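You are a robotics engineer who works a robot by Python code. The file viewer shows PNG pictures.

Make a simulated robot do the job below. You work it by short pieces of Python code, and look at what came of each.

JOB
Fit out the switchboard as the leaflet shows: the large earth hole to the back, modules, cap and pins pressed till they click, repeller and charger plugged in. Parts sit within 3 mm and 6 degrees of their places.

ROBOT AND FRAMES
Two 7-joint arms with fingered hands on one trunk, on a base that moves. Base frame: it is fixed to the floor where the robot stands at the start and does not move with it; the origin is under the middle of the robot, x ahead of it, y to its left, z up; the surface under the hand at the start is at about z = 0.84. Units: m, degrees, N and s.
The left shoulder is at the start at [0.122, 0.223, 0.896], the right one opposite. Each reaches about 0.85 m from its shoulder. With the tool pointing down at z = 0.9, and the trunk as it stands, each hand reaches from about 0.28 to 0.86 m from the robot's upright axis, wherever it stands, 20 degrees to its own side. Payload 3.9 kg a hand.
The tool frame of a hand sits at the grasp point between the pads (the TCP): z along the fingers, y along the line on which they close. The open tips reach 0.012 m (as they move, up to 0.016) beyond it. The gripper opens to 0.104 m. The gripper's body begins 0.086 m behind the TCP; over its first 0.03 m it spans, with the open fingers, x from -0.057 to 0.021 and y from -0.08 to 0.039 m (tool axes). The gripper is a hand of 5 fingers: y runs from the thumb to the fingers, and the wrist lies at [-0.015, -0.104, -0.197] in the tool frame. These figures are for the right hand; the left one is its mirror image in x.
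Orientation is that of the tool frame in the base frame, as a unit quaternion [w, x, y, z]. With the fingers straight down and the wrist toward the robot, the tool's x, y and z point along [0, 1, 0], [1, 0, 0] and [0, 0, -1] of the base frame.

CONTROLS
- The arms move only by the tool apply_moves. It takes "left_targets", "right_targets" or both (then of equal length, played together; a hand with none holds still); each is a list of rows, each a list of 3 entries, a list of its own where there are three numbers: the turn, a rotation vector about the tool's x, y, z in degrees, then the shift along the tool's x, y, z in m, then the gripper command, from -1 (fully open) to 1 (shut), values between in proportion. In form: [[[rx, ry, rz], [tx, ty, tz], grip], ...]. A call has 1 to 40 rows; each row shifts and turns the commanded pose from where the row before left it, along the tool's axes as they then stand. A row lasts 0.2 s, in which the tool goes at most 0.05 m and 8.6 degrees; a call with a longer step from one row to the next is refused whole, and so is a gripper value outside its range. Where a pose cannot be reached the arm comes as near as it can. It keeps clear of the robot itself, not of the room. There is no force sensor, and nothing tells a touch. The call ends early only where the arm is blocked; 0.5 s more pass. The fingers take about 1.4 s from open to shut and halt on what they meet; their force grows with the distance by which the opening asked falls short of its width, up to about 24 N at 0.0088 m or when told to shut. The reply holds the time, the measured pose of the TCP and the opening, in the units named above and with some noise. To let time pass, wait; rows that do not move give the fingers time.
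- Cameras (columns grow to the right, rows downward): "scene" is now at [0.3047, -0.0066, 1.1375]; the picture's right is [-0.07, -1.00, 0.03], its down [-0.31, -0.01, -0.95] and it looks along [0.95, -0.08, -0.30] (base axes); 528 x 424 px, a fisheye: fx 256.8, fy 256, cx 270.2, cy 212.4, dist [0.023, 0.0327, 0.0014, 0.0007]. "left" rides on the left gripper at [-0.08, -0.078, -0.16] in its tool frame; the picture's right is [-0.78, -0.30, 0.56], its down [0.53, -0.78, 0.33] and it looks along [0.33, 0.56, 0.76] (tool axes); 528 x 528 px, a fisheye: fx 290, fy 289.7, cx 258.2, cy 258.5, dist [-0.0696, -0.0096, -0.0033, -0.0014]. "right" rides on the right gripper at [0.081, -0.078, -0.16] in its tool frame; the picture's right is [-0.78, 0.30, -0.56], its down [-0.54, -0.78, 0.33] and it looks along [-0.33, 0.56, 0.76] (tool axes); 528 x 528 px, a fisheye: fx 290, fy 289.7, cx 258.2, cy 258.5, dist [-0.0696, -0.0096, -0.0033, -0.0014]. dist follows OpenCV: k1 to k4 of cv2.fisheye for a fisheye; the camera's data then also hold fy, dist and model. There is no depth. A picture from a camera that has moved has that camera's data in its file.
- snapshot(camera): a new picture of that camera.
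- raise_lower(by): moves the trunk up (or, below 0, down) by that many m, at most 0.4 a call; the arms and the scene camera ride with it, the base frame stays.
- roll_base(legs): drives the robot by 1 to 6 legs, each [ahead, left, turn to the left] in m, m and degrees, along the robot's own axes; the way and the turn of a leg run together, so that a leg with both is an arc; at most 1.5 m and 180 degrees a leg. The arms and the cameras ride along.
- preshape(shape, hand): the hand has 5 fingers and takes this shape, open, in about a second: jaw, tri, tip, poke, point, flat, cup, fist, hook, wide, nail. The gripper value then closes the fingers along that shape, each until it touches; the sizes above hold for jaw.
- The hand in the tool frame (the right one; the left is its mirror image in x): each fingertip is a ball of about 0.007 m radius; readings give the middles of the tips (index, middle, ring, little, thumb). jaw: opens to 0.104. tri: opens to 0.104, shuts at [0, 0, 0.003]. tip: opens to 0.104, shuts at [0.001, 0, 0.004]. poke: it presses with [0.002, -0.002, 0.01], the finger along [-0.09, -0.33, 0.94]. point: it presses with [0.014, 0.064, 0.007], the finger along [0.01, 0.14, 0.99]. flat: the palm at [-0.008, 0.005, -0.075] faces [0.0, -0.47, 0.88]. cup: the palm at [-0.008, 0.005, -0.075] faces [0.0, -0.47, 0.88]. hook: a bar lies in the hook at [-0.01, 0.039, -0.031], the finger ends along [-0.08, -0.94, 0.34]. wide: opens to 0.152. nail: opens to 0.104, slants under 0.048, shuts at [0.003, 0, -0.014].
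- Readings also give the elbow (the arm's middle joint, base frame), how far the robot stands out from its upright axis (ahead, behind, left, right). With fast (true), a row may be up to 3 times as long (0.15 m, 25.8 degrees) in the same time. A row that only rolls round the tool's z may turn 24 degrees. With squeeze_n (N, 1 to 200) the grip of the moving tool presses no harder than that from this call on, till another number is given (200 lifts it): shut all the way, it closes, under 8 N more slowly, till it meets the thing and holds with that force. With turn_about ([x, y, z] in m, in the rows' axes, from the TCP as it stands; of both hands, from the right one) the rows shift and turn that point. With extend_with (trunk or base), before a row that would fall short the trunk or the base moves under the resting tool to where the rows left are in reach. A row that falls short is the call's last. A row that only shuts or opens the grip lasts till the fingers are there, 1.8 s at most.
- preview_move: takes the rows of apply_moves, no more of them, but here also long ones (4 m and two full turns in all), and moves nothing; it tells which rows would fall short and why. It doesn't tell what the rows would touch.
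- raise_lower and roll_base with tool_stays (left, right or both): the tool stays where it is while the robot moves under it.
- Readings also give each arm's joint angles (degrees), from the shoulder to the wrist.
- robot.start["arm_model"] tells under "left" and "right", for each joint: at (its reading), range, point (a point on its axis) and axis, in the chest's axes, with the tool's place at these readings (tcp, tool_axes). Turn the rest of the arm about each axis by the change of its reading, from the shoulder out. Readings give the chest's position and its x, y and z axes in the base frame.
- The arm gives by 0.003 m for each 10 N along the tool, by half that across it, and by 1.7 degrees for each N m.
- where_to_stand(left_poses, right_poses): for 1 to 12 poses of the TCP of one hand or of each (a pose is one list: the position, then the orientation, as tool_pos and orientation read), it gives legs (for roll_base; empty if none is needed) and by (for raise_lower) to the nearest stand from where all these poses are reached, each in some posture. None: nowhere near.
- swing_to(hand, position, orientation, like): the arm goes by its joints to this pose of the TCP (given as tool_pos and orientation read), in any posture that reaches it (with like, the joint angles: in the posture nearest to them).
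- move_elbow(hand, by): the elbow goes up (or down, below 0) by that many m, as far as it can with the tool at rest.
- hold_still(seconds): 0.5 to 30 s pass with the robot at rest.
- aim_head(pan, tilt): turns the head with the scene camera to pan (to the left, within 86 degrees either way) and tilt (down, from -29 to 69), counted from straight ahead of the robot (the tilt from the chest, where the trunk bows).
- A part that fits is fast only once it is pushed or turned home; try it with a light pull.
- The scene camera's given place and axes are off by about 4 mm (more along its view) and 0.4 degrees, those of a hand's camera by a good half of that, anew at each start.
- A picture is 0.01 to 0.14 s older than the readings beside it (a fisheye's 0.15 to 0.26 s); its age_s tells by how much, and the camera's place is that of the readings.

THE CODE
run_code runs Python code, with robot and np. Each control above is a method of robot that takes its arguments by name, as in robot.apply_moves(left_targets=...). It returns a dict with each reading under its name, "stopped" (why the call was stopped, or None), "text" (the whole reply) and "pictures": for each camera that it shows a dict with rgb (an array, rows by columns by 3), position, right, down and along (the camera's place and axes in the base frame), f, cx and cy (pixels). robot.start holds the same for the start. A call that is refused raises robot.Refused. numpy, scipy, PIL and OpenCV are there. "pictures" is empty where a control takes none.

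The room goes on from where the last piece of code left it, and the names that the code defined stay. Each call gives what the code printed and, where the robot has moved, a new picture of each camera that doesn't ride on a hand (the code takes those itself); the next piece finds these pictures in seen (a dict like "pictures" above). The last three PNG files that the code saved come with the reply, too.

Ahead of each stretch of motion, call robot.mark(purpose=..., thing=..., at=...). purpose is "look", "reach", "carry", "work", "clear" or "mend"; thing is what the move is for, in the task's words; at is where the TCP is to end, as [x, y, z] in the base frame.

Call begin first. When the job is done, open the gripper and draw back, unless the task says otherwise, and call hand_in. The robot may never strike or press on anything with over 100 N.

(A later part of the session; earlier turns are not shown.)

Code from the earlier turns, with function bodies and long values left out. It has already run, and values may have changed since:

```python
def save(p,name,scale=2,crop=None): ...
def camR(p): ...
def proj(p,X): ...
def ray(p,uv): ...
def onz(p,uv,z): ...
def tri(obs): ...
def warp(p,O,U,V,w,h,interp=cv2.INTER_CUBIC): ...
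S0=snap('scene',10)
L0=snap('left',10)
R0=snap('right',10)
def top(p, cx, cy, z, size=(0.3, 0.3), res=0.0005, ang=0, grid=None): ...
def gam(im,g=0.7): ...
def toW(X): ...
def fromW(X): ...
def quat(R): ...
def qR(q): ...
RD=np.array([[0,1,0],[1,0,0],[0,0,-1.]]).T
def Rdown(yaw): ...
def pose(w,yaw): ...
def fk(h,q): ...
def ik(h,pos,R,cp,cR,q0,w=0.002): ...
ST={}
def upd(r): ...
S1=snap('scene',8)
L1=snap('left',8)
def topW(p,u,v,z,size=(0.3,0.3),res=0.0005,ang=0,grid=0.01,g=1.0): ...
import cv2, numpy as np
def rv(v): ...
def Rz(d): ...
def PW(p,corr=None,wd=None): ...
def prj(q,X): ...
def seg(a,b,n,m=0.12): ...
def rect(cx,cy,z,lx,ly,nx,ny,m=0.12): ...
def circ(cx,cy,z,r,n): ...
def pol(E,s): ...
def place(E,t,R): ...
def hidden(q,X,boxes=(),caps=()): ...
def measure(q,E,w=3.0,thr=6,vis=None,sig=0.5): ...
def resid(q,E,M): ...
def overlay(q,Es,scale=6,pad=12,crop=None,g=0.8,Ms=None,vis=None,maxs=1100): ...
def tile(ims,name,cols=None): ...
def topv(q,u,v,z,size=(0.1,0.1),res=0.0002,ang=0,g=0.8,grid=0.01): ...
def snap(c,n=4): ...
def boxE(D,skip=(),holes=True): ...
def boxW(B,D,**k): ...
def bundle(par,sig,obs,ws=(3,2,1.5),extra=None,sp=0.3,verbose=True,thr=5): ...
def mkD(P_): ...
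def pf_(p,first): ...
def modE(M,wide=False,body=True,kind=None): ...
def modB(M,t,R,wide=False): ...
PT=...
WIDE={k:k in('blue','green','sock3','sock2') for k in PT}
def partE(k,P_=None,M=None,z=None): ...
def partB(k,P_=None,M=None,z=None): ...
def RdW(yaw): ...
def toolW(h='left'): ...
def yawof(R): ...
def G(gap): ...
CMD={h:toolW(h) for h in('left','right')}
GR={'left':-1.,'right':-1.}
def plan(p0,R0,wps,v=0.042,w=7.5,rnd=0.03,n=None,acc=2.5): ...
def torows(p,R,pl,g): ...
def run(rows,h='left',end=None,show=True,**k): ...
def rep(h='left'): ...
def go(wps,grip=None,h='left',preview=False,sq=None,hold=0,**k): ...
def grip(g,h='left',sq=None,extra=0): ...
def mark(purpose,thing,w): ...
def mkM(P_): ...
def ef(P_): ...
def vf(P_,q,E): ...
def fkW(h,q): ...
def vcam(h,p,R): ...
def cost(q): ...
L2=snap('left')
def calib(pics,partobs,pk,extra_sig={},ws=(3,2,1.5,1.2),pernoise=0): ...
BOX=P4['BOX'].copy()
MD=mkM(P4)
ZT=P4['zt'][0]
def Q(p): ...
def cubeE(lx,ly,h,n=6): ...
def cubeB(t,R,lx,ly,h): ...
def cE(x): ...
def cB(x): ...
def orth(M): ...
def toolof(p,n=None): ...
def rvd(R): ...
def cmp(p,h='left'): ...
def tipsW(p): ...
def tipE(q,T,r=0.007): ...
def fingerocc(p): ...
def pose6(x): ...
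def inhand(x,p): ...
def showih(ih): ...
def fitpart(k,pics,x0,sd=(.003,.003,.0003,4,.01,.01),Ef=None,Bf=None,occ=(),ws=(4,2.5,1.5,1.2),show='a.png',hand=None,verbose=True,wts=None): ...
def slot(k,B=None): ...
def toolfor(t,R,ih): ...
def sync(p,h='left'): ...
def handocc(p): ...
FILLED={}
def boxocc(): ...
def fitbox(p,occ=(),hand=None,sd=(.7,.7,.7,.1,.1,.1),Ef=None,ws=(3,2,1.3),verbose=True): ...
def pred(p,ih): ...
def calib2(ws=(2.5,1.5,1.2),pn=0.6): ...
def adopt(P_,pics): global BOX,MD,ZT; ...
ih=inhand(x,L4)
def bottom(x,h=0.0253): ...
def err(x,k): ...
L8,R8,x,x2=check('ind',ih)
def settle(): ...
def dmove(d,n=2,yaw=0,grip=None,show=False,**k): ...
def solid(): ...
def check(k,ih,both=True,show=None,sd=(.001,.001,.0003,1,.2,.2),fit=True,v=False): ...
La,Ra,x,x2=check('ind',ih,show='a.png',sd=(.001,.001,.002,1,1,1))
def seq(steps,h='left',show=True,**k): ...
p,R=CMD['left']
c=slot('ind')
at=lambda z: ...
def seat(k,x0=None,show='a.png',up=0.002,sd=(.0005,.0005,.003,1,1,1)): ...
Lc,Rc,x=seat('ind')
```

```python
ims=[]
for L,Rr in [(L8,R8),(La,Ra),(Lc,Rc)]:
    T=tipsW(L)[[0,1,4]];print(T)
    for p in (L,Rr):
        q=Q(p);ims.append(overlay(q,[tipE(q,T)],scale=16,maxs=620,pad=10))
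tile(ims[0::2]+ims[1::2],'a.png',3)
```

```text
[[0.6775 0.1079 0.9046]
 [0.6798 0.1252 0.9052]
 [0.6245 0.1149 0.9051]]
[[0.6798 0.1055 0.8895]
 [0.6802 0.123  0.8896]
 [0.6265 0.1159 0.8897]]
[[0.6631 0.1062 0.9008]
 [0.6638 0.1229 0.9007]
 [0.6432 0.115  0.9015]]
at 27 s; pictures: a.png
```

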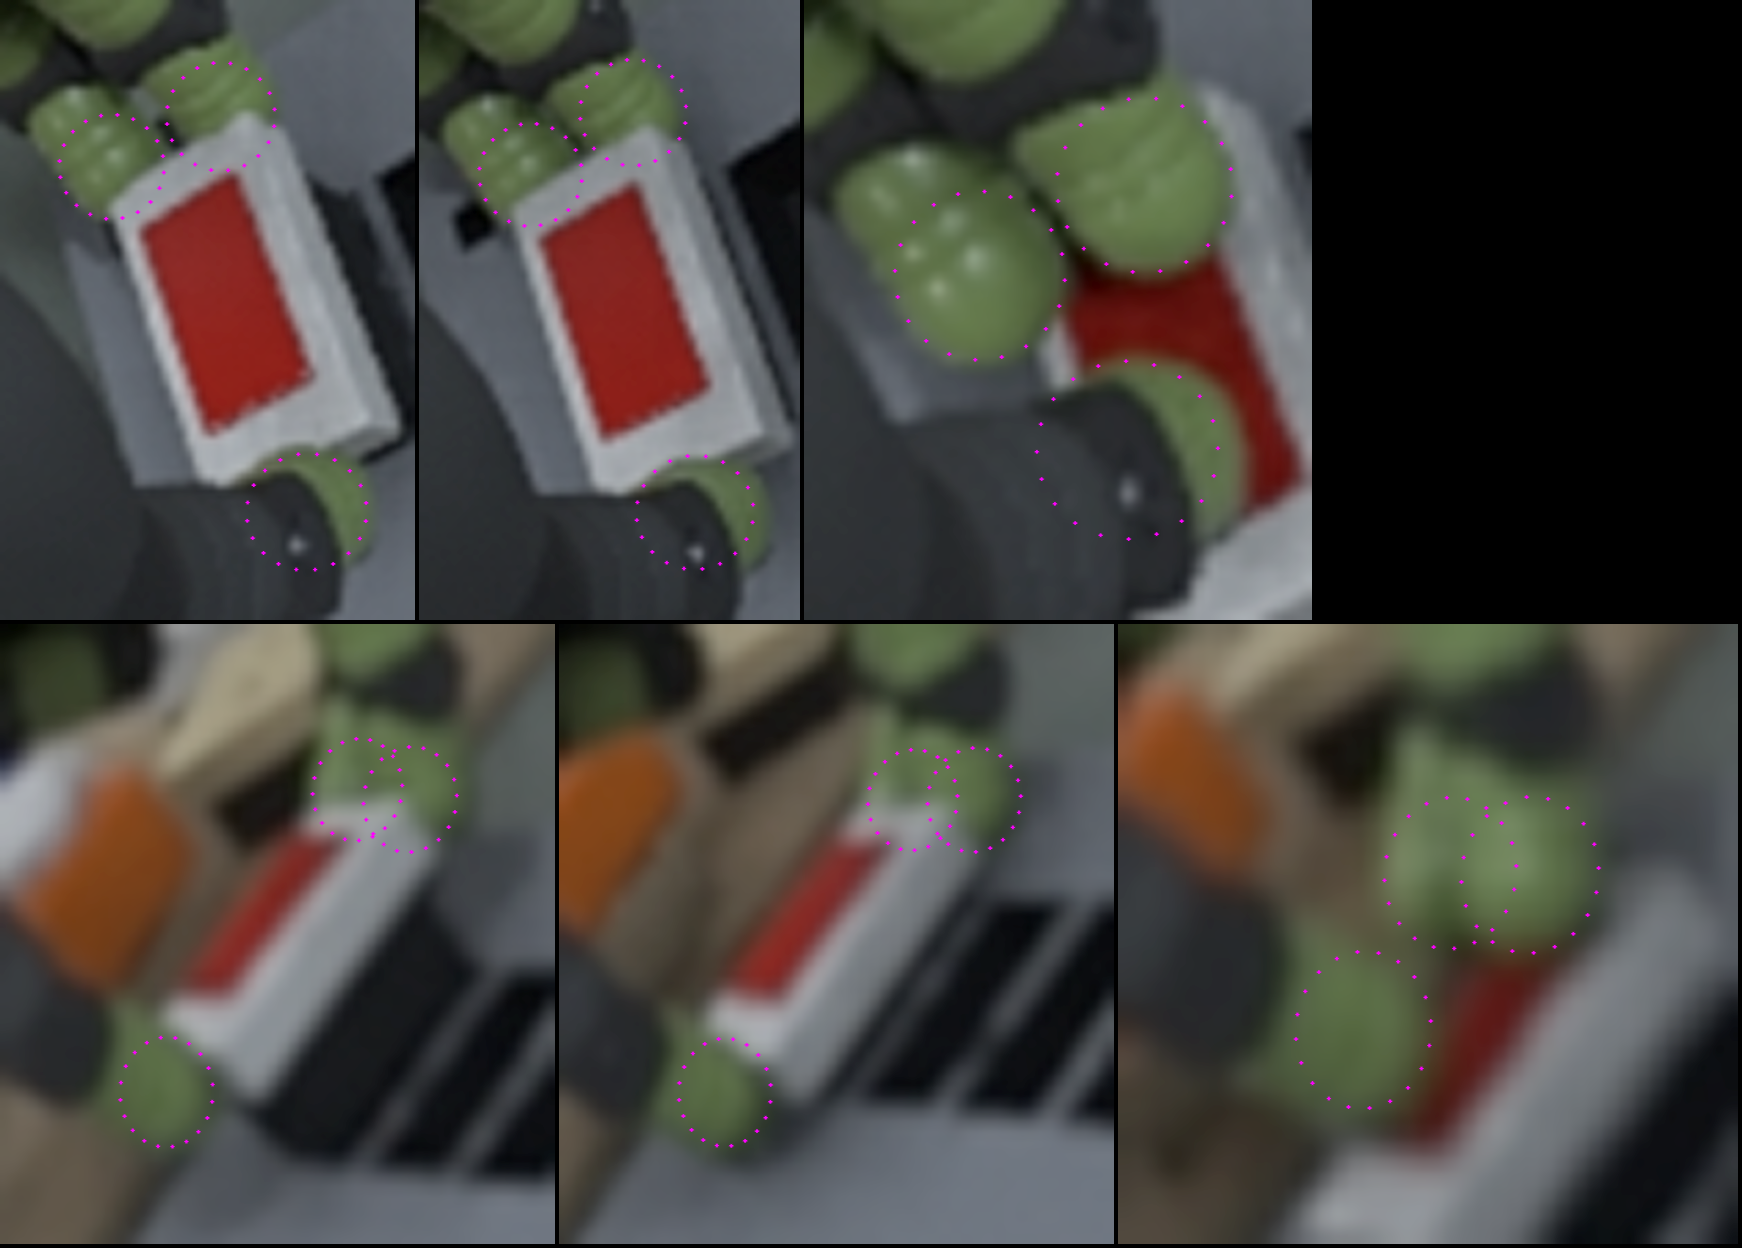

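```python
def Rp(yaw,pitch=3.0): return Rz(yaw)@rv(np.radians([0,pitch,0]))@RD   # pitch>0: fingers lower than the thumb
print(Rp(0)[:,1])
sync(Lc);CMD['left']=(np.array([0.6532,0.1146,0.896+0.001]),CMD['left'][1])
Rg=Rp(BOX[3]+0.3)
mark('work','indicator module',at(0.892))
c=slot('ind')+[-0.0015,0,0]
seq([(at(0.9075),None,2),(None,G(0.054),1),(at(0.8922),None,3,Rg)],show=True)
grip(G(0.038),sq=4);settle();rep();print(ST['left_fingertips'])
Ld,Rd,x=seat('ind',up=0,show='a.png')
dmove([0,0,0.004],2);settle();rep();print(ST['left_fingertips'])
Le,Re,x=seat('ind',up=0.001,show='b.png')
```

```text
[ 0.9986  0.     -0.0523]
t 29.8 left at [0.6502 0.1148 0.8945] yaw 0.3 | off cmd mm [-1.6  0.3  2.3] deg [ 0.33  0.07 -0.05] gap 0.0528
t 31.2 left at [0.6507 0.115  0.8924] yaw 0.3 | off cmd mm [-1.   0.4  0.2] deg [ 0.39  0.16 -0.06] gap 0.044
t 31.7 left at [0.6507 0.115  0.8924] yaw 0.3 | off cmd mm [-1.   0.4  0.2] deg [ 0.39  0.16 -0.06] gap 0.044
[[-0.0089, 0.0301, 0.004], [0.0093, 0.03, 0.0039], [0.0253, -0.0067, -0.0622], [0.0362, -0.0061, -0.0672], [0.0001, -0.0275, 0.0019]]
  cam-derived tool [0.6514 0.1144 0.8933] off cmd mm [-0.29 -0.19  1.08] deg [ 0.3  -0.03  0.04]
  ind bottom off slot mm [  0.11   0.4  -15.94] yaw -0.53 tilt 1.37 0.10 | above home 0.27
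t 33.0 left at [0.6513 0.1142 0.8952] yaw 0.3 | off cmd mm [-0.4 -0.4 -1. ] deg [ 0.44  0.41 -0.06] gap 0.0431
[[-0.0089, 0.0301, 0.004], [0.0093, 0.03, 0.0039], [0.0242, -0.0056, -0.0617], [0.0362, -0.0061, -0.0672], [0.0002, -0.025, 0.0038]]
  cam-derived tool [0.6516 0.1147 0.8953] off cmd mm [-0.11  0.18 -0.92] deg [ 0.46  0.45 -0.08]
  ind bottom off slot mm [  0.09   0.54 -15.9 ] yaw -0.35 tilt 1.45 -0.03 | above home 0.31
at 33 s; pictures: scene, a.png, b.png
```

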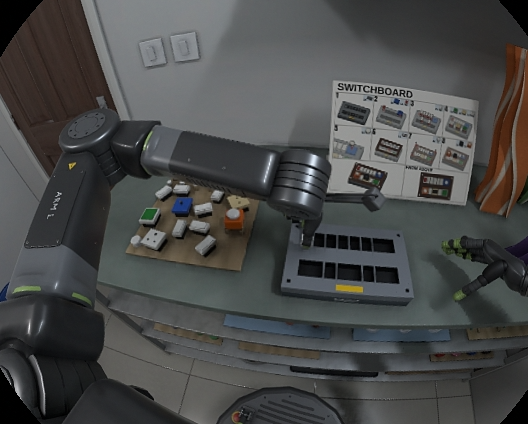

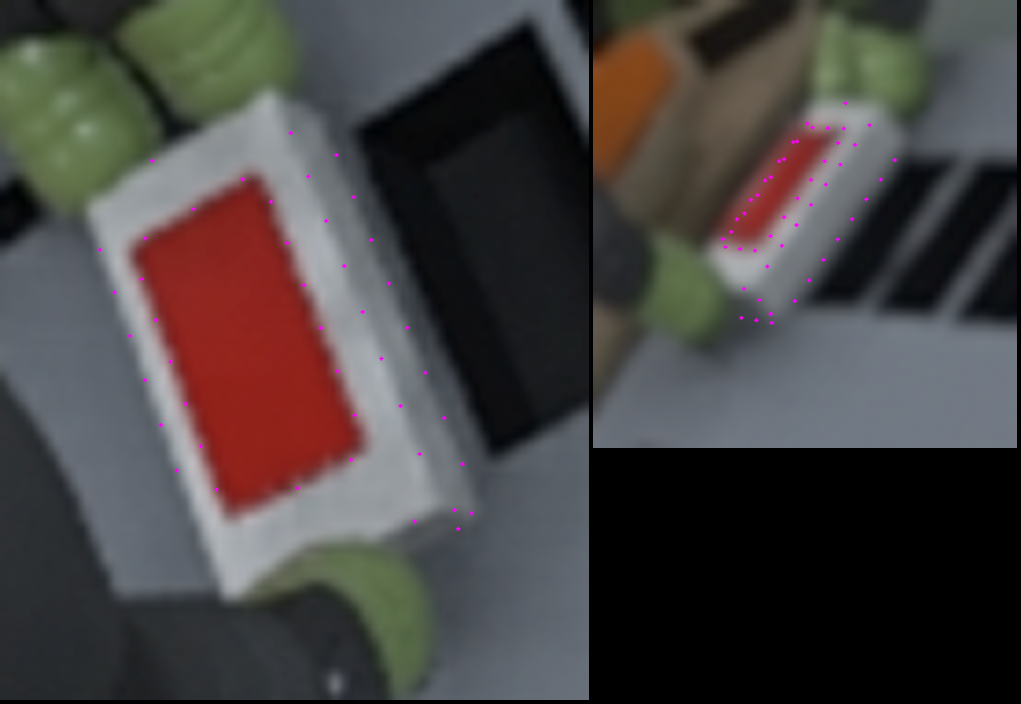

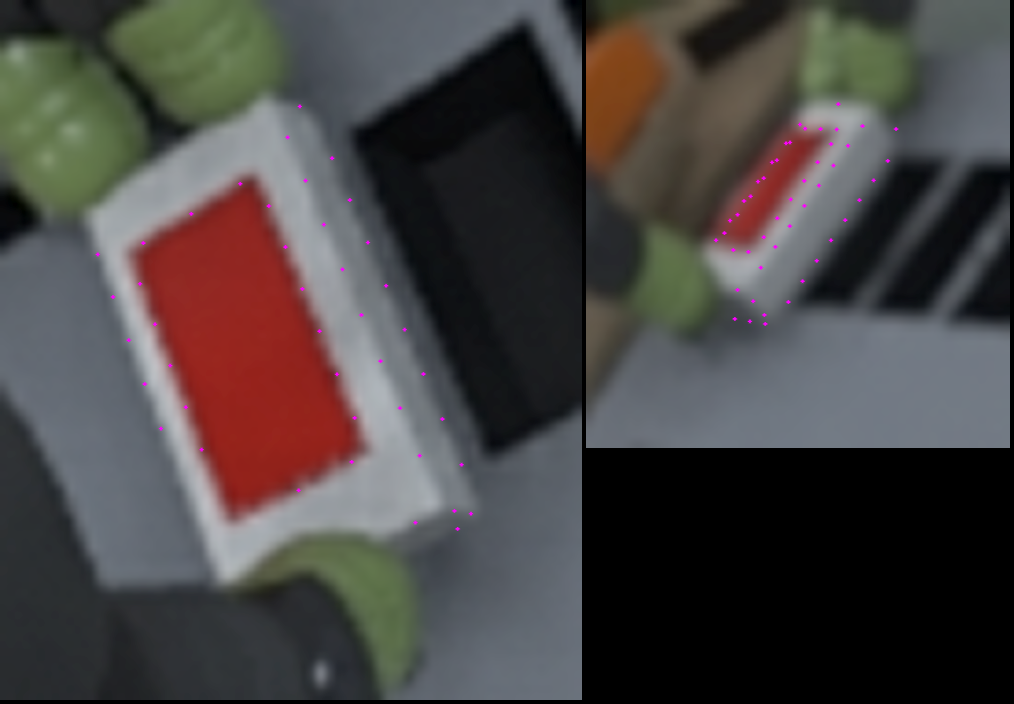

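```python
FILLED['ind']=modB(MD,slot('ind')+[0,0,0.0091],Rz(BOX[3]))[:1]
for k,ps in [('swA',[S0,L0,S1]),('swB',[S0,L0,S1]),('swC',[S0,L0,S1,L1]),('swD',[S0,L0,S1,L1]),('swF',[S0,L0,S1,L1])]:
    x0=[PT[k][0]-0.002,PT[k][1]-0.001,ZT,PT[k][2],0,0]
    x,_=fitpart(k,ps,x0,sd=(.003,.003,.0001,4,.01,.01),ws=(3,2,1.3),show=None,occ=sum([partB(j) for j in PT if j!=k],[]));PT[k]=[x[0],x[1],x[3]]
IHZ=0.0043
def grasp_pose(x,z=None,ihz=None,pitch=3.0,fwd=0.0015):
    R=Rp(x[2],pitch);return np.array([x[0],x[1],(ZT if z is None else z)+(IHZ if ihz is None else ihz)])-Rz(x[2])@np.array([fwd,0,0]),R
tp,tR=grasp_pose(PT['blue'])
p,R=CMD['left']
mark('clear','indicator module',p+[0,0,0.03])
seq([(p+[0,0,-0.002],G(0.056),1),(None,None,1)],show=False,squeeze_n=200)
mark('reach','regulator module',tp)
p,R=CMD['left']
go([(p+[0,0.003,0.045],R),(tp+[0,0,0.065],tR),(tp-[0,0,0.001],tR)],rnd=0.03);settle();rep()
L=snap('left');cmp(L)
x,_=fitpart('blue',[L],[*PT['blue'][:2],ZT,PT['blue'][2],0,0],hand=L,show=None);ih=inhand(x,L);showih(ih)
q=Q(L);E=place(modE(MD,True),*pose6(x));tile([overlay(q,E,vis=[~hidden(q,E[:,:3],modB(MD,*pose6(x),True))],scale=7,pad=40)],'a.png')
```

```text
n/med: [(57, 0.3), (50, 0.28), (58, 0.26)]
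swA fit [  0.7726   0.5227   0.8728 -28.4789   0.0001  -0.0002] sd [0.0003 0.0003 0.0001 1.0476 0.01   0.01  ]
n/med: [(48, 0.35), (57, 0.3), (57, 0.22)]
swB fit [  0.7892   0.4718   0.8728 -89.567    0.0001  -0.0001] sd [0.0003 0.0002 0.0001 1.0147 0.01   0.01  ]
n/med: [(55, 0.31), (54, 0.21), (54, 0.15), (51, 0.44)]
swC fit [ 0.7819  0.3577  0.8728 -2.4461  0.0002 -0.0002] sd [0.0002 0.0001 0.0001 0.5064 0.01   0.01  ]
n/med: [(55, 0.28), (56, 0.25), (57, 0.15), (45, 0.18)]
swD fit [  0.722    0.377    0.8728 -63.1847   0.0002  -0.0001] sd [0.0002 0.0001 0.0001 0.613  0.01   0.01  ]
n/med: [(50, 0.29), (56, 0.21), (56, 0.14), (42, 0.19)]
swF fit [  0.6636   0.3644   0.8728 -96.7929   0.      -0.0003] sd [0.0001 0.0002 0.0001 0.4984 0.01   0.01  ]
t 37.6 left at [0.7215 0.4422 0.8796] yaw 6.9 | off cmd mm [-1.4  1.6  3.5] deg [ 0.65  0.55 -0.16] gap 0.0554
t 38.1 left at [0.7215 0.4422 0.8795] yaw 6.9 | off cmd mm [-1.4  1.6  3.4] deg [ 0.65  0.55 -0.16] gap 0.0554
  cam-derived tool [0.7225 0.4435 0.8795] off cmd mm [-0.33  2.91  3.36] deg [ 0.6   0.59 -0.11]
n/med: [(37, 0.12)]
blue fit [ 0.7244  0.4417  0.8728  7.46   -0.      0.0002] sd [0.0001 0.0001 0.0003 0.3694 0.01   0.01  ]
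  in hand mm [-2.13  2.06  6.52] rot deg [-3.51 -0.68 -0.51]
at 38 s; pictures: scene, a.png
```

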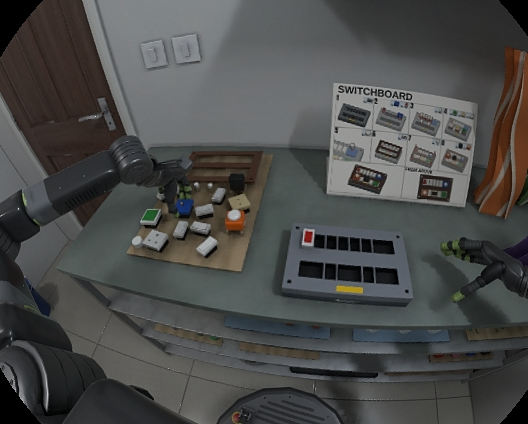

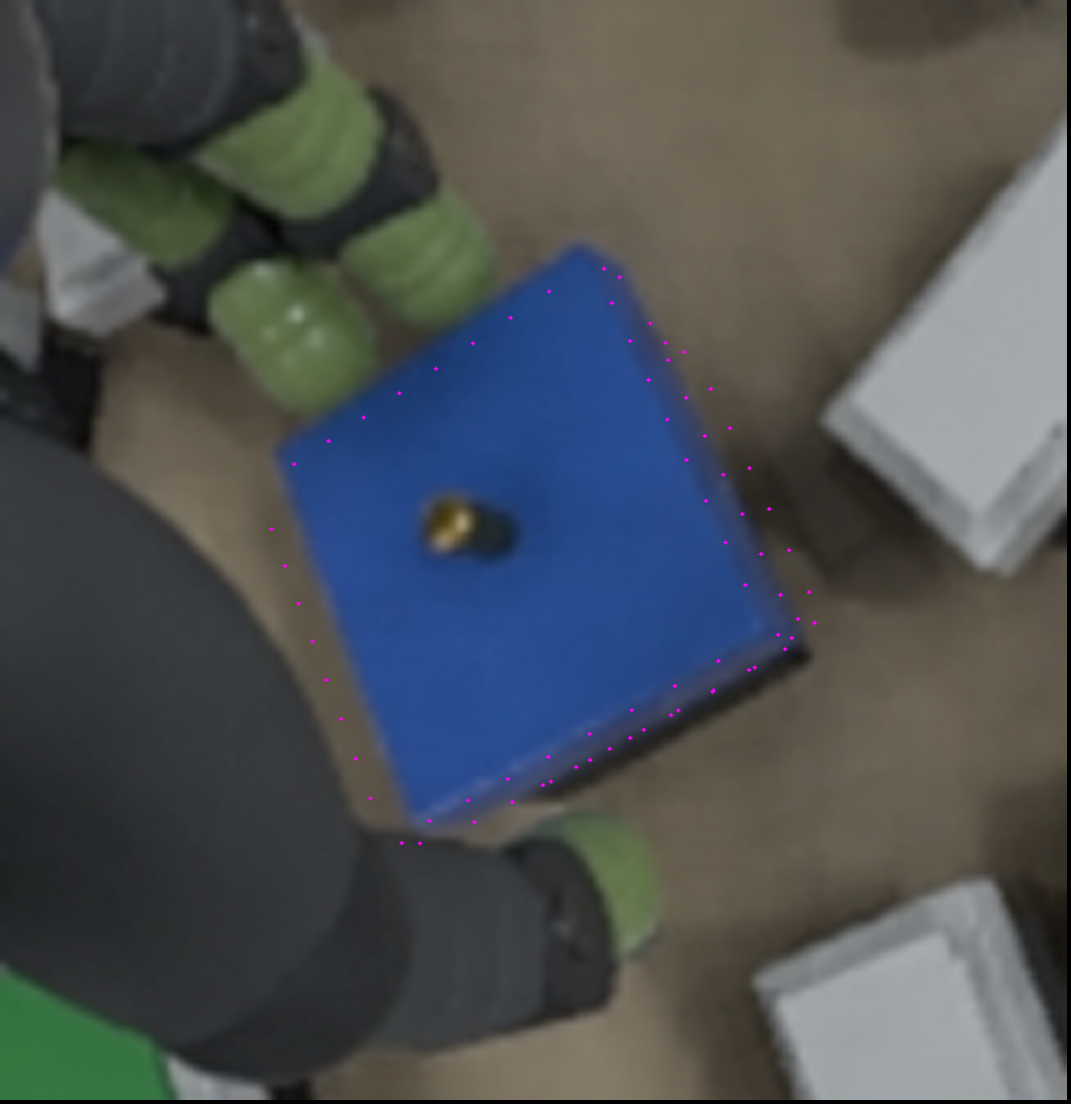

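```python
x,im=fitpart('blue',[L],[*PT['blue'][:2],ZT,PT['blue'][2]-90,0,0],hand=L,show=None);ih=inhand(x,L);showih(ih);xb=x
ims=list(im)
for k in ['green','sock2','sock3']:
    for dy in (0,-90):
        x,im=fitpart(k,[S0,L0,S1,L1],[*PT[k][:2],ZT,PT[k][2]+dy,0,0],sd=(.003,.003,.0001,4,.01,.01),ws=(3,2,1.3),show=None)
        ims.append(np.hstack([cv2.resize(a,(300,300)) for a in (im[1],im[3])]))
tile(ims[:1],'a.png');tile(ims[1:],'b.png',2)
save(L,'l.png',2)
```

```text
n/med: [(45, 0.27)]
blue fit [  0.7238   0.4399   0.8727 -82.4706   0.       0.    ] sd [0.0001 0.0001 0.0003 0.3741 0.01   0.01  ]
  in hand mm [-3.84  1.27  6.68] rot deg [-3.29  2.21 89.39]
n/med: [(73, 0.35), (53, 0.25), (73, 0.26), (51, 0.57)]
green fit [ 0.6763  0.5162  0.8728  5.4925 -0.0005 -0.0001] sd [0.0002 0.0002 0.0001 0.5141 0.01   0.01  ]
n/med: [(72, 0.22), (72, 0.41), (71, 0.24), (65, 0.3)]
green fit [  0.6785   0.5165   0.8728 -84.5946   0.0004  -0.0004] sd [0.0002 0.0002 0.0001 0.4741 0.01   0.01  ]
n/med: [(55, 0.24), (63, 0.15), (59, 0.18), (61, 0.27)]
sock2 fit [  0.758    0.2942   0.8728 -55.1835   0.0001  -0.0002] sd [0.0002 0.0001 0.0001 0.423  0.01   0.01  ]
n/med: [(52, 0.49), (65, 0.56), (58, 0.53), (41, 0.54)]
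sock2 fit [   0.7573    0.2934    0.8728 -149.4575    0.0003   -0.0003] sd [0.0002 0.0002 0.0001 0.5326 0.01   0.01  ]
n/med: [(74, 0.16), (68, 0.21), (71, 0.13), (63, 0.11)]
sock3 fit [ 0.6086  0.4646  0.8728 -8.7344  0.0002 -0.0002] sd [0.0001 0.0001 0.0001 0.3594 0.01   0.01  ]
n/med: [(70, 0.37), (61, 0.67), (71, 0.63), (48, 0.35)]
sock3 fit [  0.6099   0.4628   0.8728 -98.6396   0.0002  -0.    ] sd [0.0002 0.0002 0.0001 0.479  0.01   0.01  ]
at 38 s; pictures: a.png, b.png, l.png
```

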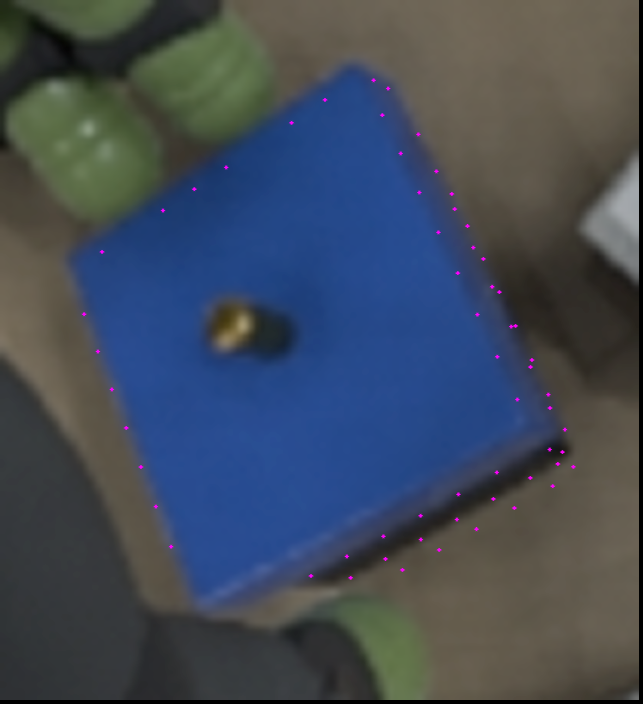

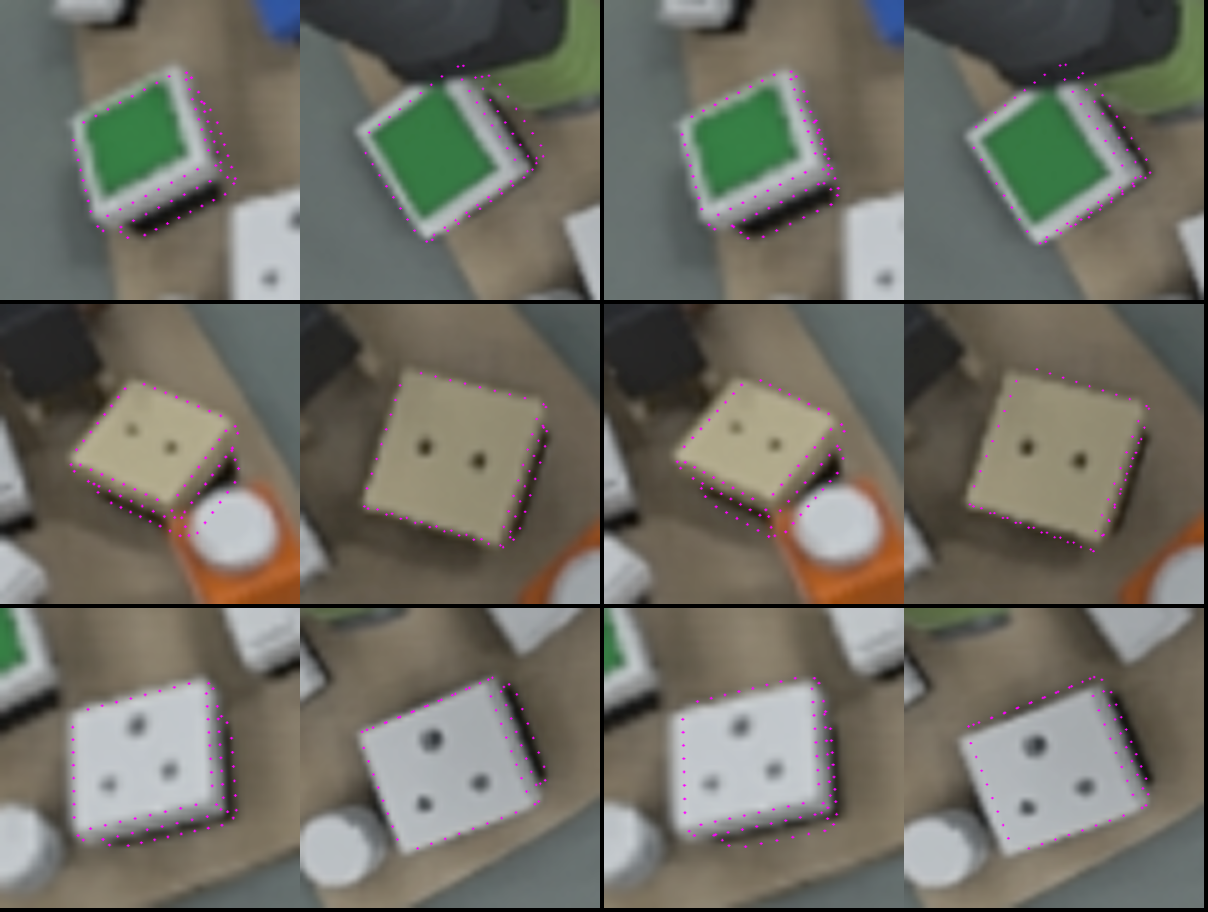

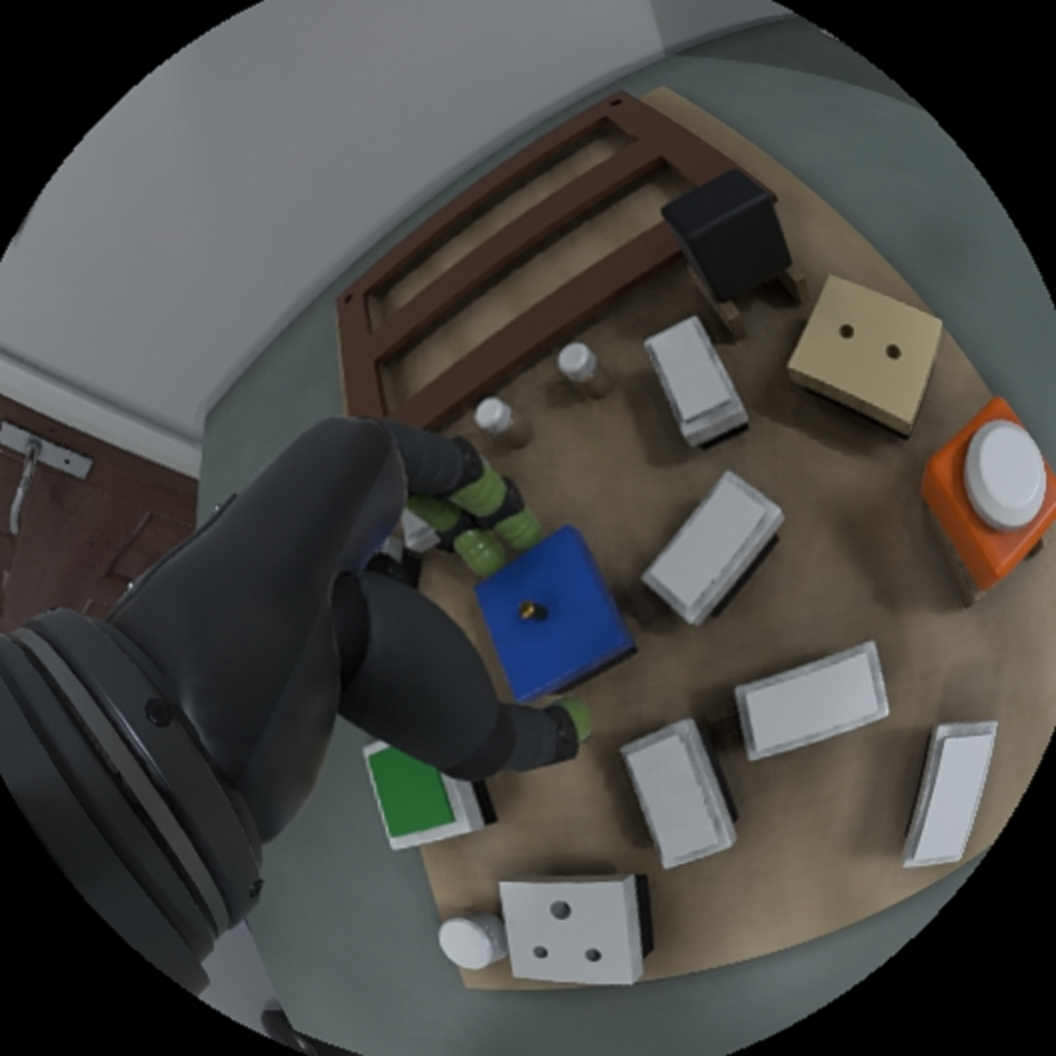

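```python
def coarse(p,Ef,x0,vf,rng=0.005,st=0.0007):
    q=Q(p);im=cv2.GaussianBlur(q['frgb'],(0,0),0.8);gx=cv2.Sobel(im,cv2.CV_32F,1,0)/8;gy=cv2.Sobel(im,cv2.CV_32F,0,1)/8
    E=place(Ef,*pose6(x0));v=vf(q,E);E=E[v];best=(-1,None)
    t=prj(q,E[:,:3]+E[:,3:6]*1e-4)-prj(q,E[:,:3]);t/=np.linalg.norm(t,axis=1)[:,None]
    for a in np.arange(-rng,rng+1e-9,st):
        for b in np.arange(-rng,rng+1e-9,st):
            uv=prj(q,E[:,:3]+[a,b,0]).astype(np.float32)
            X=cv2.remap(gx,uv[None,:,0].copy(),uv[None,:,1].copy(),cv2.INTER_LINEAR)[0];Y=cv2.remap(gy,uv[None,:,0].copy(),uv[None,:,1].copy(),cv2.INTER_LINEAR)[0]
            s=np.sqrt(np.sqrt(((X*t[:,1:2]-Y*t[:,0:1])**2).mean(1))).sum()
            if s>best[0]: best=(s,(a,b))
    x=np.array(x0,float);x[:2]+=best[1];return x
def locate(k,p,x0,sd=(.002,.002,.0002,4,.01,.01),show=None,hand=True,occ=(),Ef=None,Bf=None,rng=0.005,verbose=True):
    Ef=Ef or (lambda:modE(MD,WIDE[k],kind=k));Bf=Bf or (lambda t,R:modB(MD,t,R,WIDE[k]));x0=np.array(x0,float)
    caps=fingerocc(p) if hand else []
    x=coarse(p,Ef(),x0,lambda q,E:~hidden(q,E[:,:3],Bf(*pose6(x0))+list(occ),caps),rng)
    return fitpart(k,[p],x,sd=sd,Ef=Ef,Bf=Bf,occ=occ,ws=(2.5,1.5,1.2),show=show,hand=p if hand else None,verbose=verbose)
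PT['green']=[0.6785,0.5165,-84.6];PT['blue']=[0.7262,0.4405,-82.5]
Lblue=L
x,im=locate('blue',L,[*PT['blue'][:2],ZT,PT['blue'][2],0,0]);ih=inhand(x,L);showih(ih);xb=x
ims=list(im)
for k in ['swD','swE','swF','swC','sock2','sock3']:
    x,im=locate(k,L,[*PT[k][:2],ZT,PT[k][2],0,0],hand=False);print('   was',PT[k]);ims+=im
tile(ims,'a.png',4)
save(L,'b.png',8,(300,140,460,320))
```

```text
n/med: [(55, 0.35)]
blue fit [  0.7262   0.4402   0.8727 -82.2969  -0.       0.0003] sd [0.0001 0.0001 0.0002 0.3609 0.01   0.01  ]
  in hand mm [-3.77  3.69  6.5 ] rot deg [-3.29  2.21 89.22]
n/med: [(43, 0.21)]
swD fit [  0.7226   0.3774   0.8728 -63.7503  -0.0001   0.0002] sd [0.0001 0.0001 0.0002 0.3927 0.01   0.01  ]
   was [np.float64(0.7219537366074225), np.float64(0.37700114759067366), np.float64(-63.184696643821916)]
n/med: [(39, 0.17)]
swE fit [ 0.6518  0.4134  0.8728  4.0838 -0.0001 -0.    ] sd [0.0001 0.0001 0.0002 0.3946 0.01   0.01  ]
   was [np.float64(0.6513823095098649), np.float64(0.4128316954603257), np.float64(4.983259799060099)]
n/med: [(24, 0.17)]
swF fit [  0.6643   0.365    0.8728 -96.2422  -0.      -0.    ] sd [0.0001 0.0001 0.0002 0.4192 0.01   0.01  ]
   was [np.float64(0.6635808364319657), np.float64(0.36438917780424557), np.float64(-96.79291201579171)]
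n/med: [(48, 0.12)]
swC fit [ 0.7824  0.3581  0.8728 -3.6802 -0.     -0.0001] sd [0.0002 0.0001 0.0002 0.2989 0.01   0.01  ]
   was [np.float64(0.7819379464638353), np.float64(0.35769037038985374), np.float64(-2.4461320295303812)]
n/med: [(68, 0.35)]
sock2 fit [  0.7586   0.2946   0.8727 -55.221    0.0001  -0.0001] sd [0.0001 0.0001 0.0002 0.3006 0.01   0.01  ]
   was [np.float64(0.7580154718683184), np.float64(0.29432472727911607), np.float64(-55.811438464532415)]
n/med: [(68, 0.2)]
sock3 fit [ 0.6092  0.4652  0.8729 -8.569  -0.0001 -0.0001] sd [0.0001 0.0001 0.0002 0.2666 0.01   0.01  ]
   was [np.float64(0.6087059131431579), np.float64(0.4646277761271038), np.float64(-8.988086898702964)]
at 38 s; pictures: b.png
```

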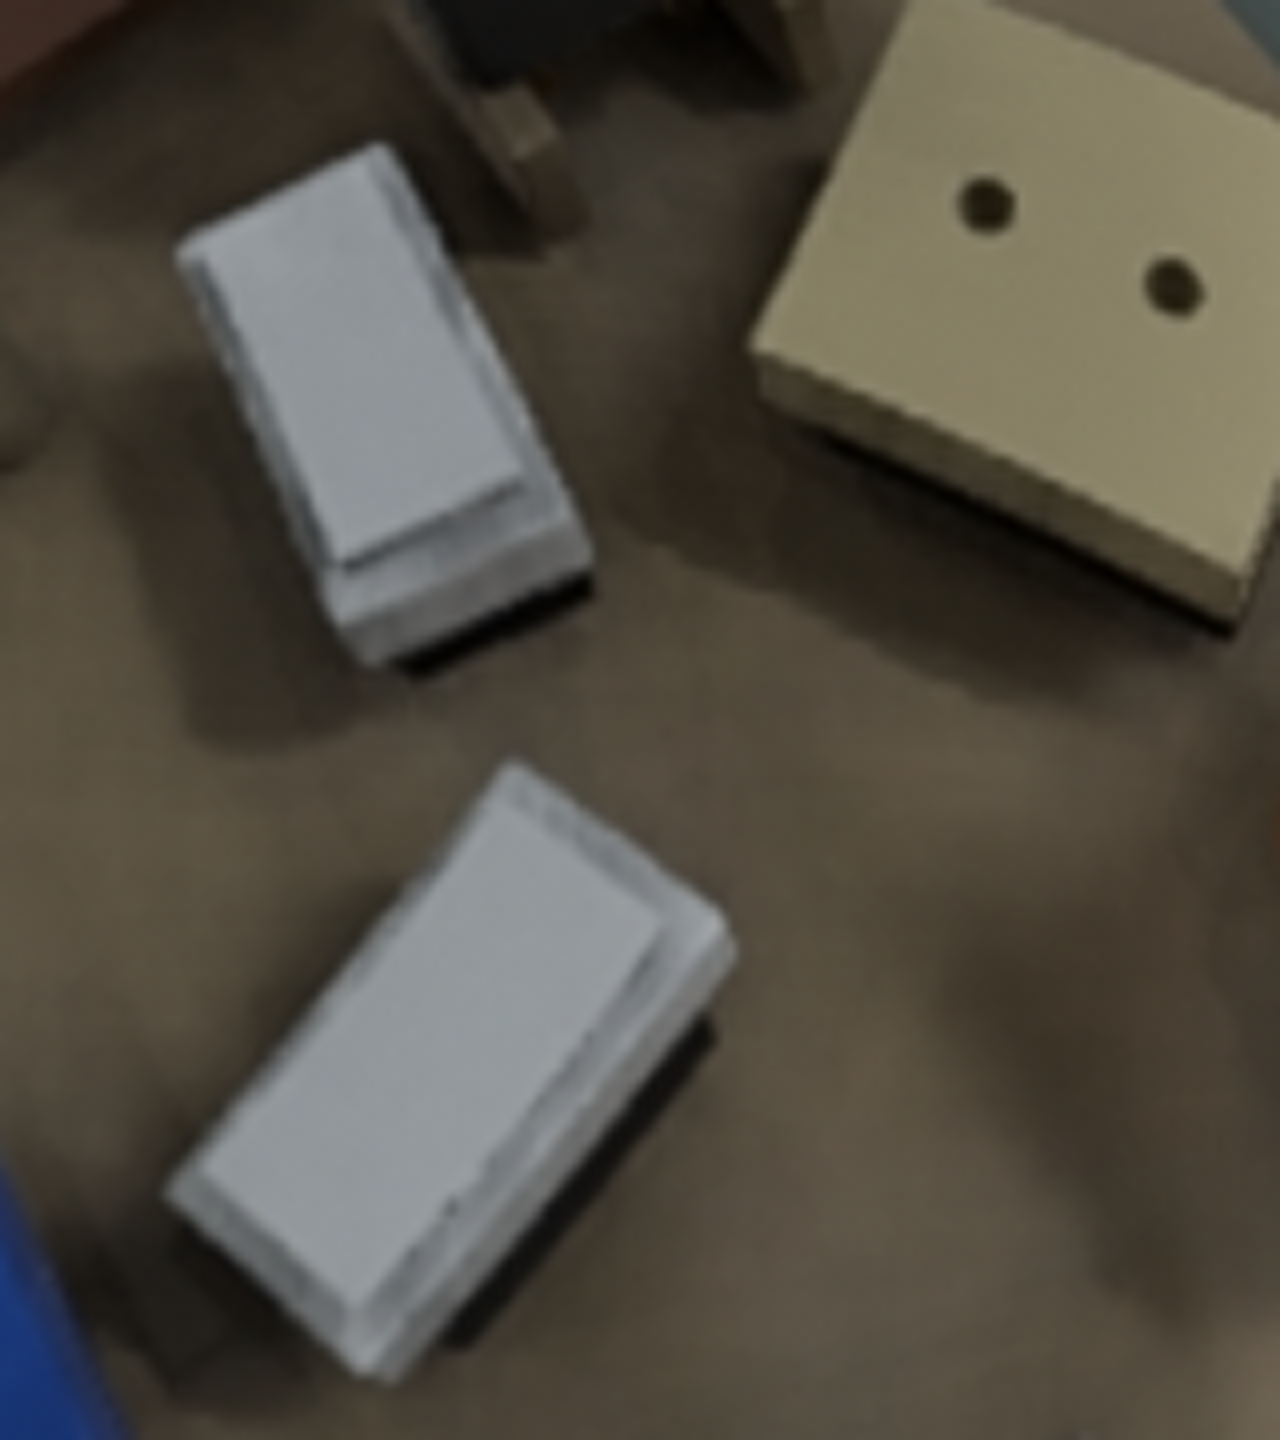

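```python
def close_on(ih,want=(0,0.0014,IHZ),sq=20,yaw=0,pre=None):
    d=ih[0]-np.array(want);assert np.linalg.norm(d)<0.008 and abs(yaw)<6
    p,R=CMD['left'];R1=Rz(yaw)@R;rows=torows(p,R,[(p+R@d,R1,1)],GR['left'] if pre is None else pre)
    if np.linalg.norm(d)<0.0006 and abs(yaw)<0.7: rows=[];d=d*0;R1=R
    elif np.linalg.norm(d)>0.002: rows+=[[[0,0,0],[0,0,0],rows[0][2]]]
    run(rows+[[[0,0,0],[0,0,0],1.0]],end=(p+R@d,R1),squeeze_n=sq,show=False);settle();rep();print(ST['left_fingertips'])
sync(Lblue)
print(go([([0.653,-0.048,0.92],Rp(-90))],preview=True)[:300])
close_on(ih)
L=snap('left');cmp(L)
x,im=locate('blue',L,xb,rng=0.003);ih=inhand(x,L);showih(ih)
tile([ims[0]]+im,'a.png')
```

```text
every row is in reach
left fingertips at the last pose, as now bent (base frame): [[0.598, -0.254, 0.913], [0.615, -0.258, 0.913], [0.641, -0.225, 0.976], [0.652, -0.227, 0.982], [0.626, -0.188, 0.918]]
t 40.4 left at [0.7251 0.4374 0.8782] yaw 7.0 | off cmd mm [ 0.4 -2.2  1.1] deg [-0.06  0.04  0.05] gap 0.0387
[[-0.0076, 0.0284, 0.005], [0.0089, 0.027, 0.0037], [0.0246, -0.0068, -0.0638], [0.0361, -0.0068, -0.0694], [0.0, -0.0289, 0.0027]]
  cam-derived tool [0.7254 0.4382 0.8789] off cmd mm [ 0.75 -1.3   1.79] deg [-0.02  0.01 -0.12]
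n/med: [(38, 0.25)]
blue fit [  0.724    0.4405   0.8727 -82.8928   0.0001   0.0002] sd [0.0002 0.0001 0.0002 0.3748 0.01   0.01  ]
  in hand mm [ 2.38 -0.73  6.25] rot deg [-3.28  2.21 89.67]
at 40 s; pictures: scene, a.png
```

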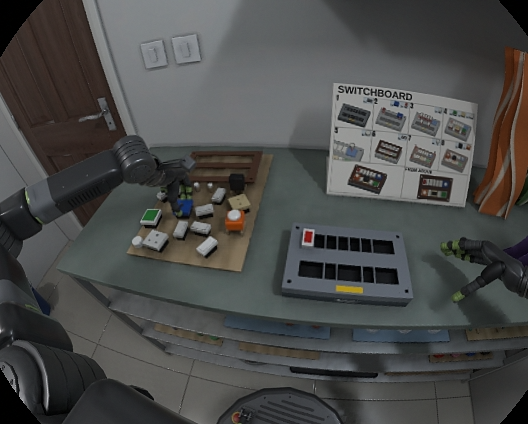

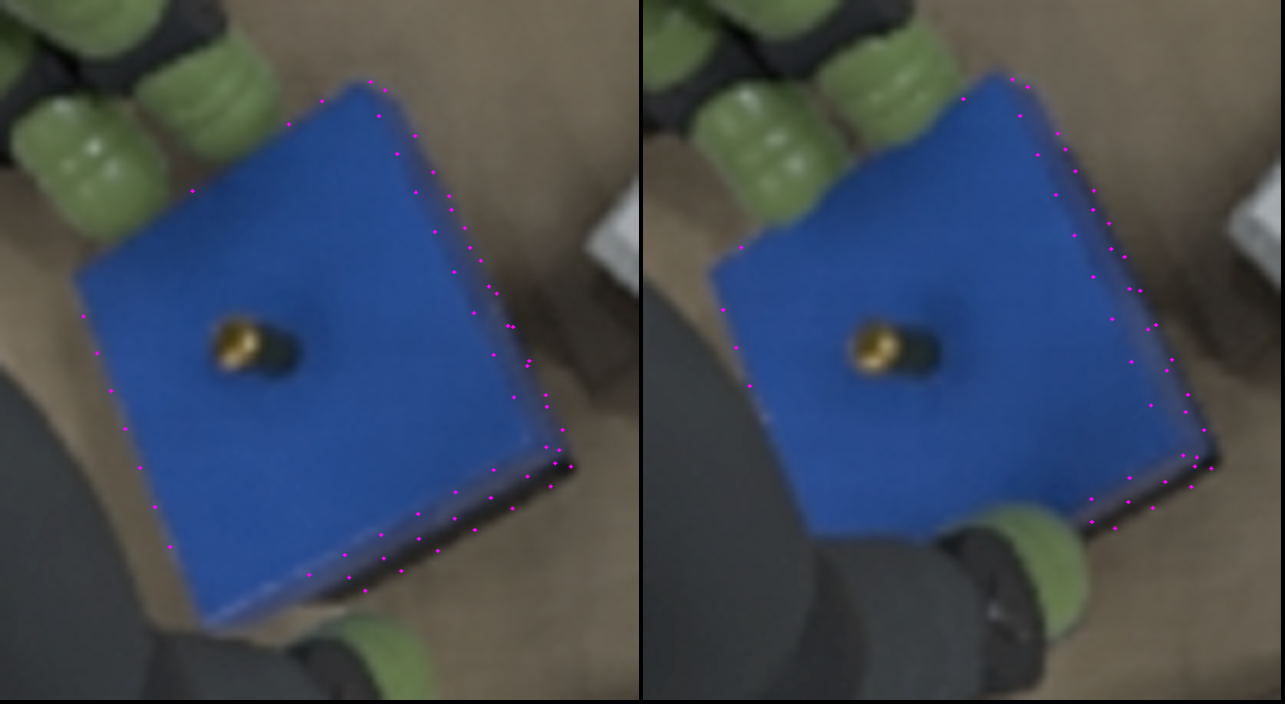

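```python
IHZ=0.0028
mark('mend','regulator module',CMD['left'][0]+[0,0,-0.002])
p,R=CMD['left'];a,Ra=toolof(L)
tgt=np.array([0.7245,0.4405,ZT+IHZ])-Rz(7.3)@np.array([0.0005,0,0])
d=tgt-p;d[1]=0.002;print(d)
seq([(None,G(0.06),1),(p+d,None,2)],show=False);settle();rep()
L=snap('left');cmp(L)
x,im=locate('blue',L,x,rng=0.004);ih=inhand(x,L);showih(ih);Lblue2=L;xb2=x
tile(im,'a.png')
```

```text
[-0.0007  0.002  -0.0015]
t 42.5 left at [0.7242 0.4379 0.8754] yaw 6.9 | off cmd mm [ 0.2 -3.7 -0.2] deg [ 0.03 -0.02 -0.03] gap 0.0612
  cam-derived tool [0.7242 0.4381 0.8748] off cmd mm [ 0.21 -3.39 -0.79] deg [-0.07 -0.12 -0.05]
n/med: [(52, 0.23)]
blue fit [  0.7236   0.4382   0.8726 -81.4403  -0.       0.0005] sd [0.0001 0.0001 0.0002 0.3521 0.01   0.01  ]
  in hand mm [ 0.11 -0.43  2.23] rot deg [-3.15  2.13 88.29]
at 43 s; pictures: scene, a.png
```

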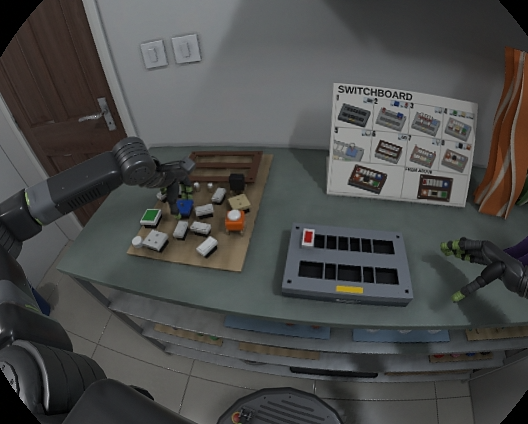

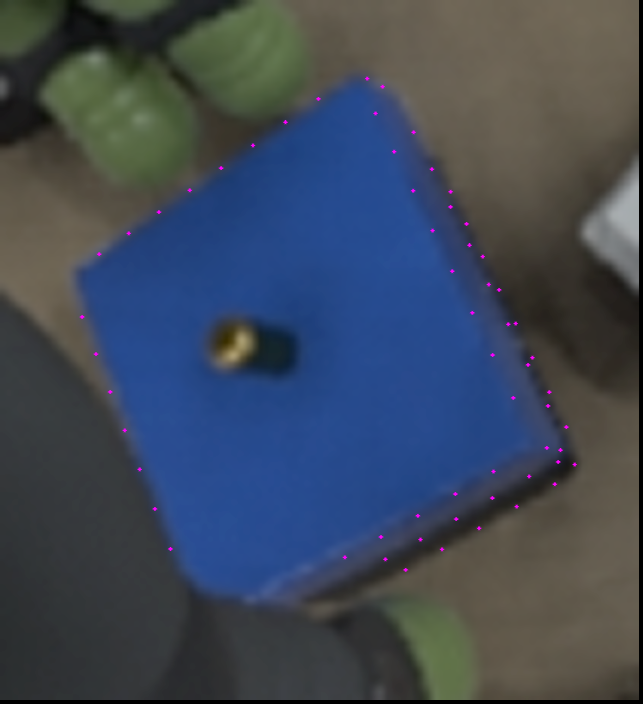

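```python
DK=['fl','fw','fh','bl','bw','bh']
def dimfit(k,groups,M0=None,extra=None,ex0=None,exsd=None,ws=(3,2,1.5,1.2),scale=8,maxs=450):
    """groups: list of (x0(u,v,yaw), [(pic,hand?)...]); one shared set of sizes and one top height"""
    M0=M0 or MD
    par={'D':[M0[a] for a in DK],'zt':[ZT]};sig={'D':[1.5,1.5,2,2,2,2],'zt':[0.001]}
    if extra: par['ex']=ex0;sig['ex']=exsd
    obs=[]
    for i,(x0,ps) in enumerate(groups):
        par['x%d'%i]=list(x0);sig['x%d'%i]=[.002,.002,2]
        def geo(P_,i=i):
            x=P_['x%d'%i];return dict(M0,**dict(zip(DK,P_['D']))),np.array([x[0],x[1],P_['zt'][0]]),Rz(x[2])
        def ef(P_,geo=geo):
            M,t,R=geo(P_);E=modE(M,WIDE[k],kind=k)
            if extra: E=np.vstack([E,extra(P_['ex'])])
            return place(E,t,R)
        for p,hand in ps:
            caps=handocc(p) if hand else []
            obs.append(((lambda P_,q=Q(p):q),ef,(lambda P_,q,E,geo=geo,caps=caps:~hidden(q,E[:,:3],modB(*geo(P_),WIDE[k]),caps)),0.6))
    P_,SD,Ms,rs=bundle(par,sig,obs,ws=ws)
    print(k,{a:(P_[a].round(4).tolist()) for a in P_},'sd',SD['D'].round(2),SD['zt'])
    return P_,[overlay(o[0](P_),o[1](P_),vis=[o[2](P_,o[0](P_),o[1](P_))],scale=scale,maxs=maxs) for o in obs]
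Lblue['n']=np.zeros(6)
Pb,i1=dimfit('blue',[([0.7262,0.4402,-82.3],[(S0,0),(L0,0),(S1,0),(Lblue,1)]),([0.7236,0.4382,-81.4],[(Lblue2,1)])])
Ps,i2=dimfit('sock3',[(PT['sock3'],[(S0,0),(L0,0),(S1,0),(L1,0),(Lblue,1),(L2,1)])])
Ps2,i3=dimfit('sock2',[(PT['sock2'],[(L0,0),(R0,0),(L1,0),(Lblue,1)])])
tile([i1[0],i1[3],i1[4],i2[0],i2[4],i2[5],i3[2],i3[3]],'a.png',4)
```

```text
n/med: [(65, 0.14), (64, 0.2), (66, 0.21), (46, 0.12), (53, 0.15)]
blue {'D': [44.5649, 22.8808, 9.0795, 34.3977, 20.3868, 15.3022], 'zt': [0.8728], 'x0': [0.7261, 0.4399, -82.4716], 'x1': [0.7237, 0.438, -81.9512]} sd [0.16 0.17 0.26 0.42 0.4  0.52] [0.0002]
n/med: [(74, 0.12), (65, 0.19), (70, 0.18), (63, 0.17), (62, 0.21), (42, 0.27)]
sock3 {'D': [45.2446, 23.484, 9.9576, 36.0206, 19.8635, 15.7933], 'zt': [0.8726], 'x0': [0.6089, 0.4654, -8.5719]} sd [0.15 0.19 0.24 0.41 0.46 0.41] [0.0002]
n/med: [(60, 0.15), (55, 0.18), (52, 0.25), (60, 0.11)]
sock2 {'D': [44.916, 23.6126, 9.66, 35.0883, 16.5647, 15.9524], 'zt': [0.8725], 'x0': [0.7585, 0.2945, -55.2525]} sd [0.17 0.18 0.33 0.69 1.15 0.8 ] [0.0002]
at 43 s; pictures: a.png
```

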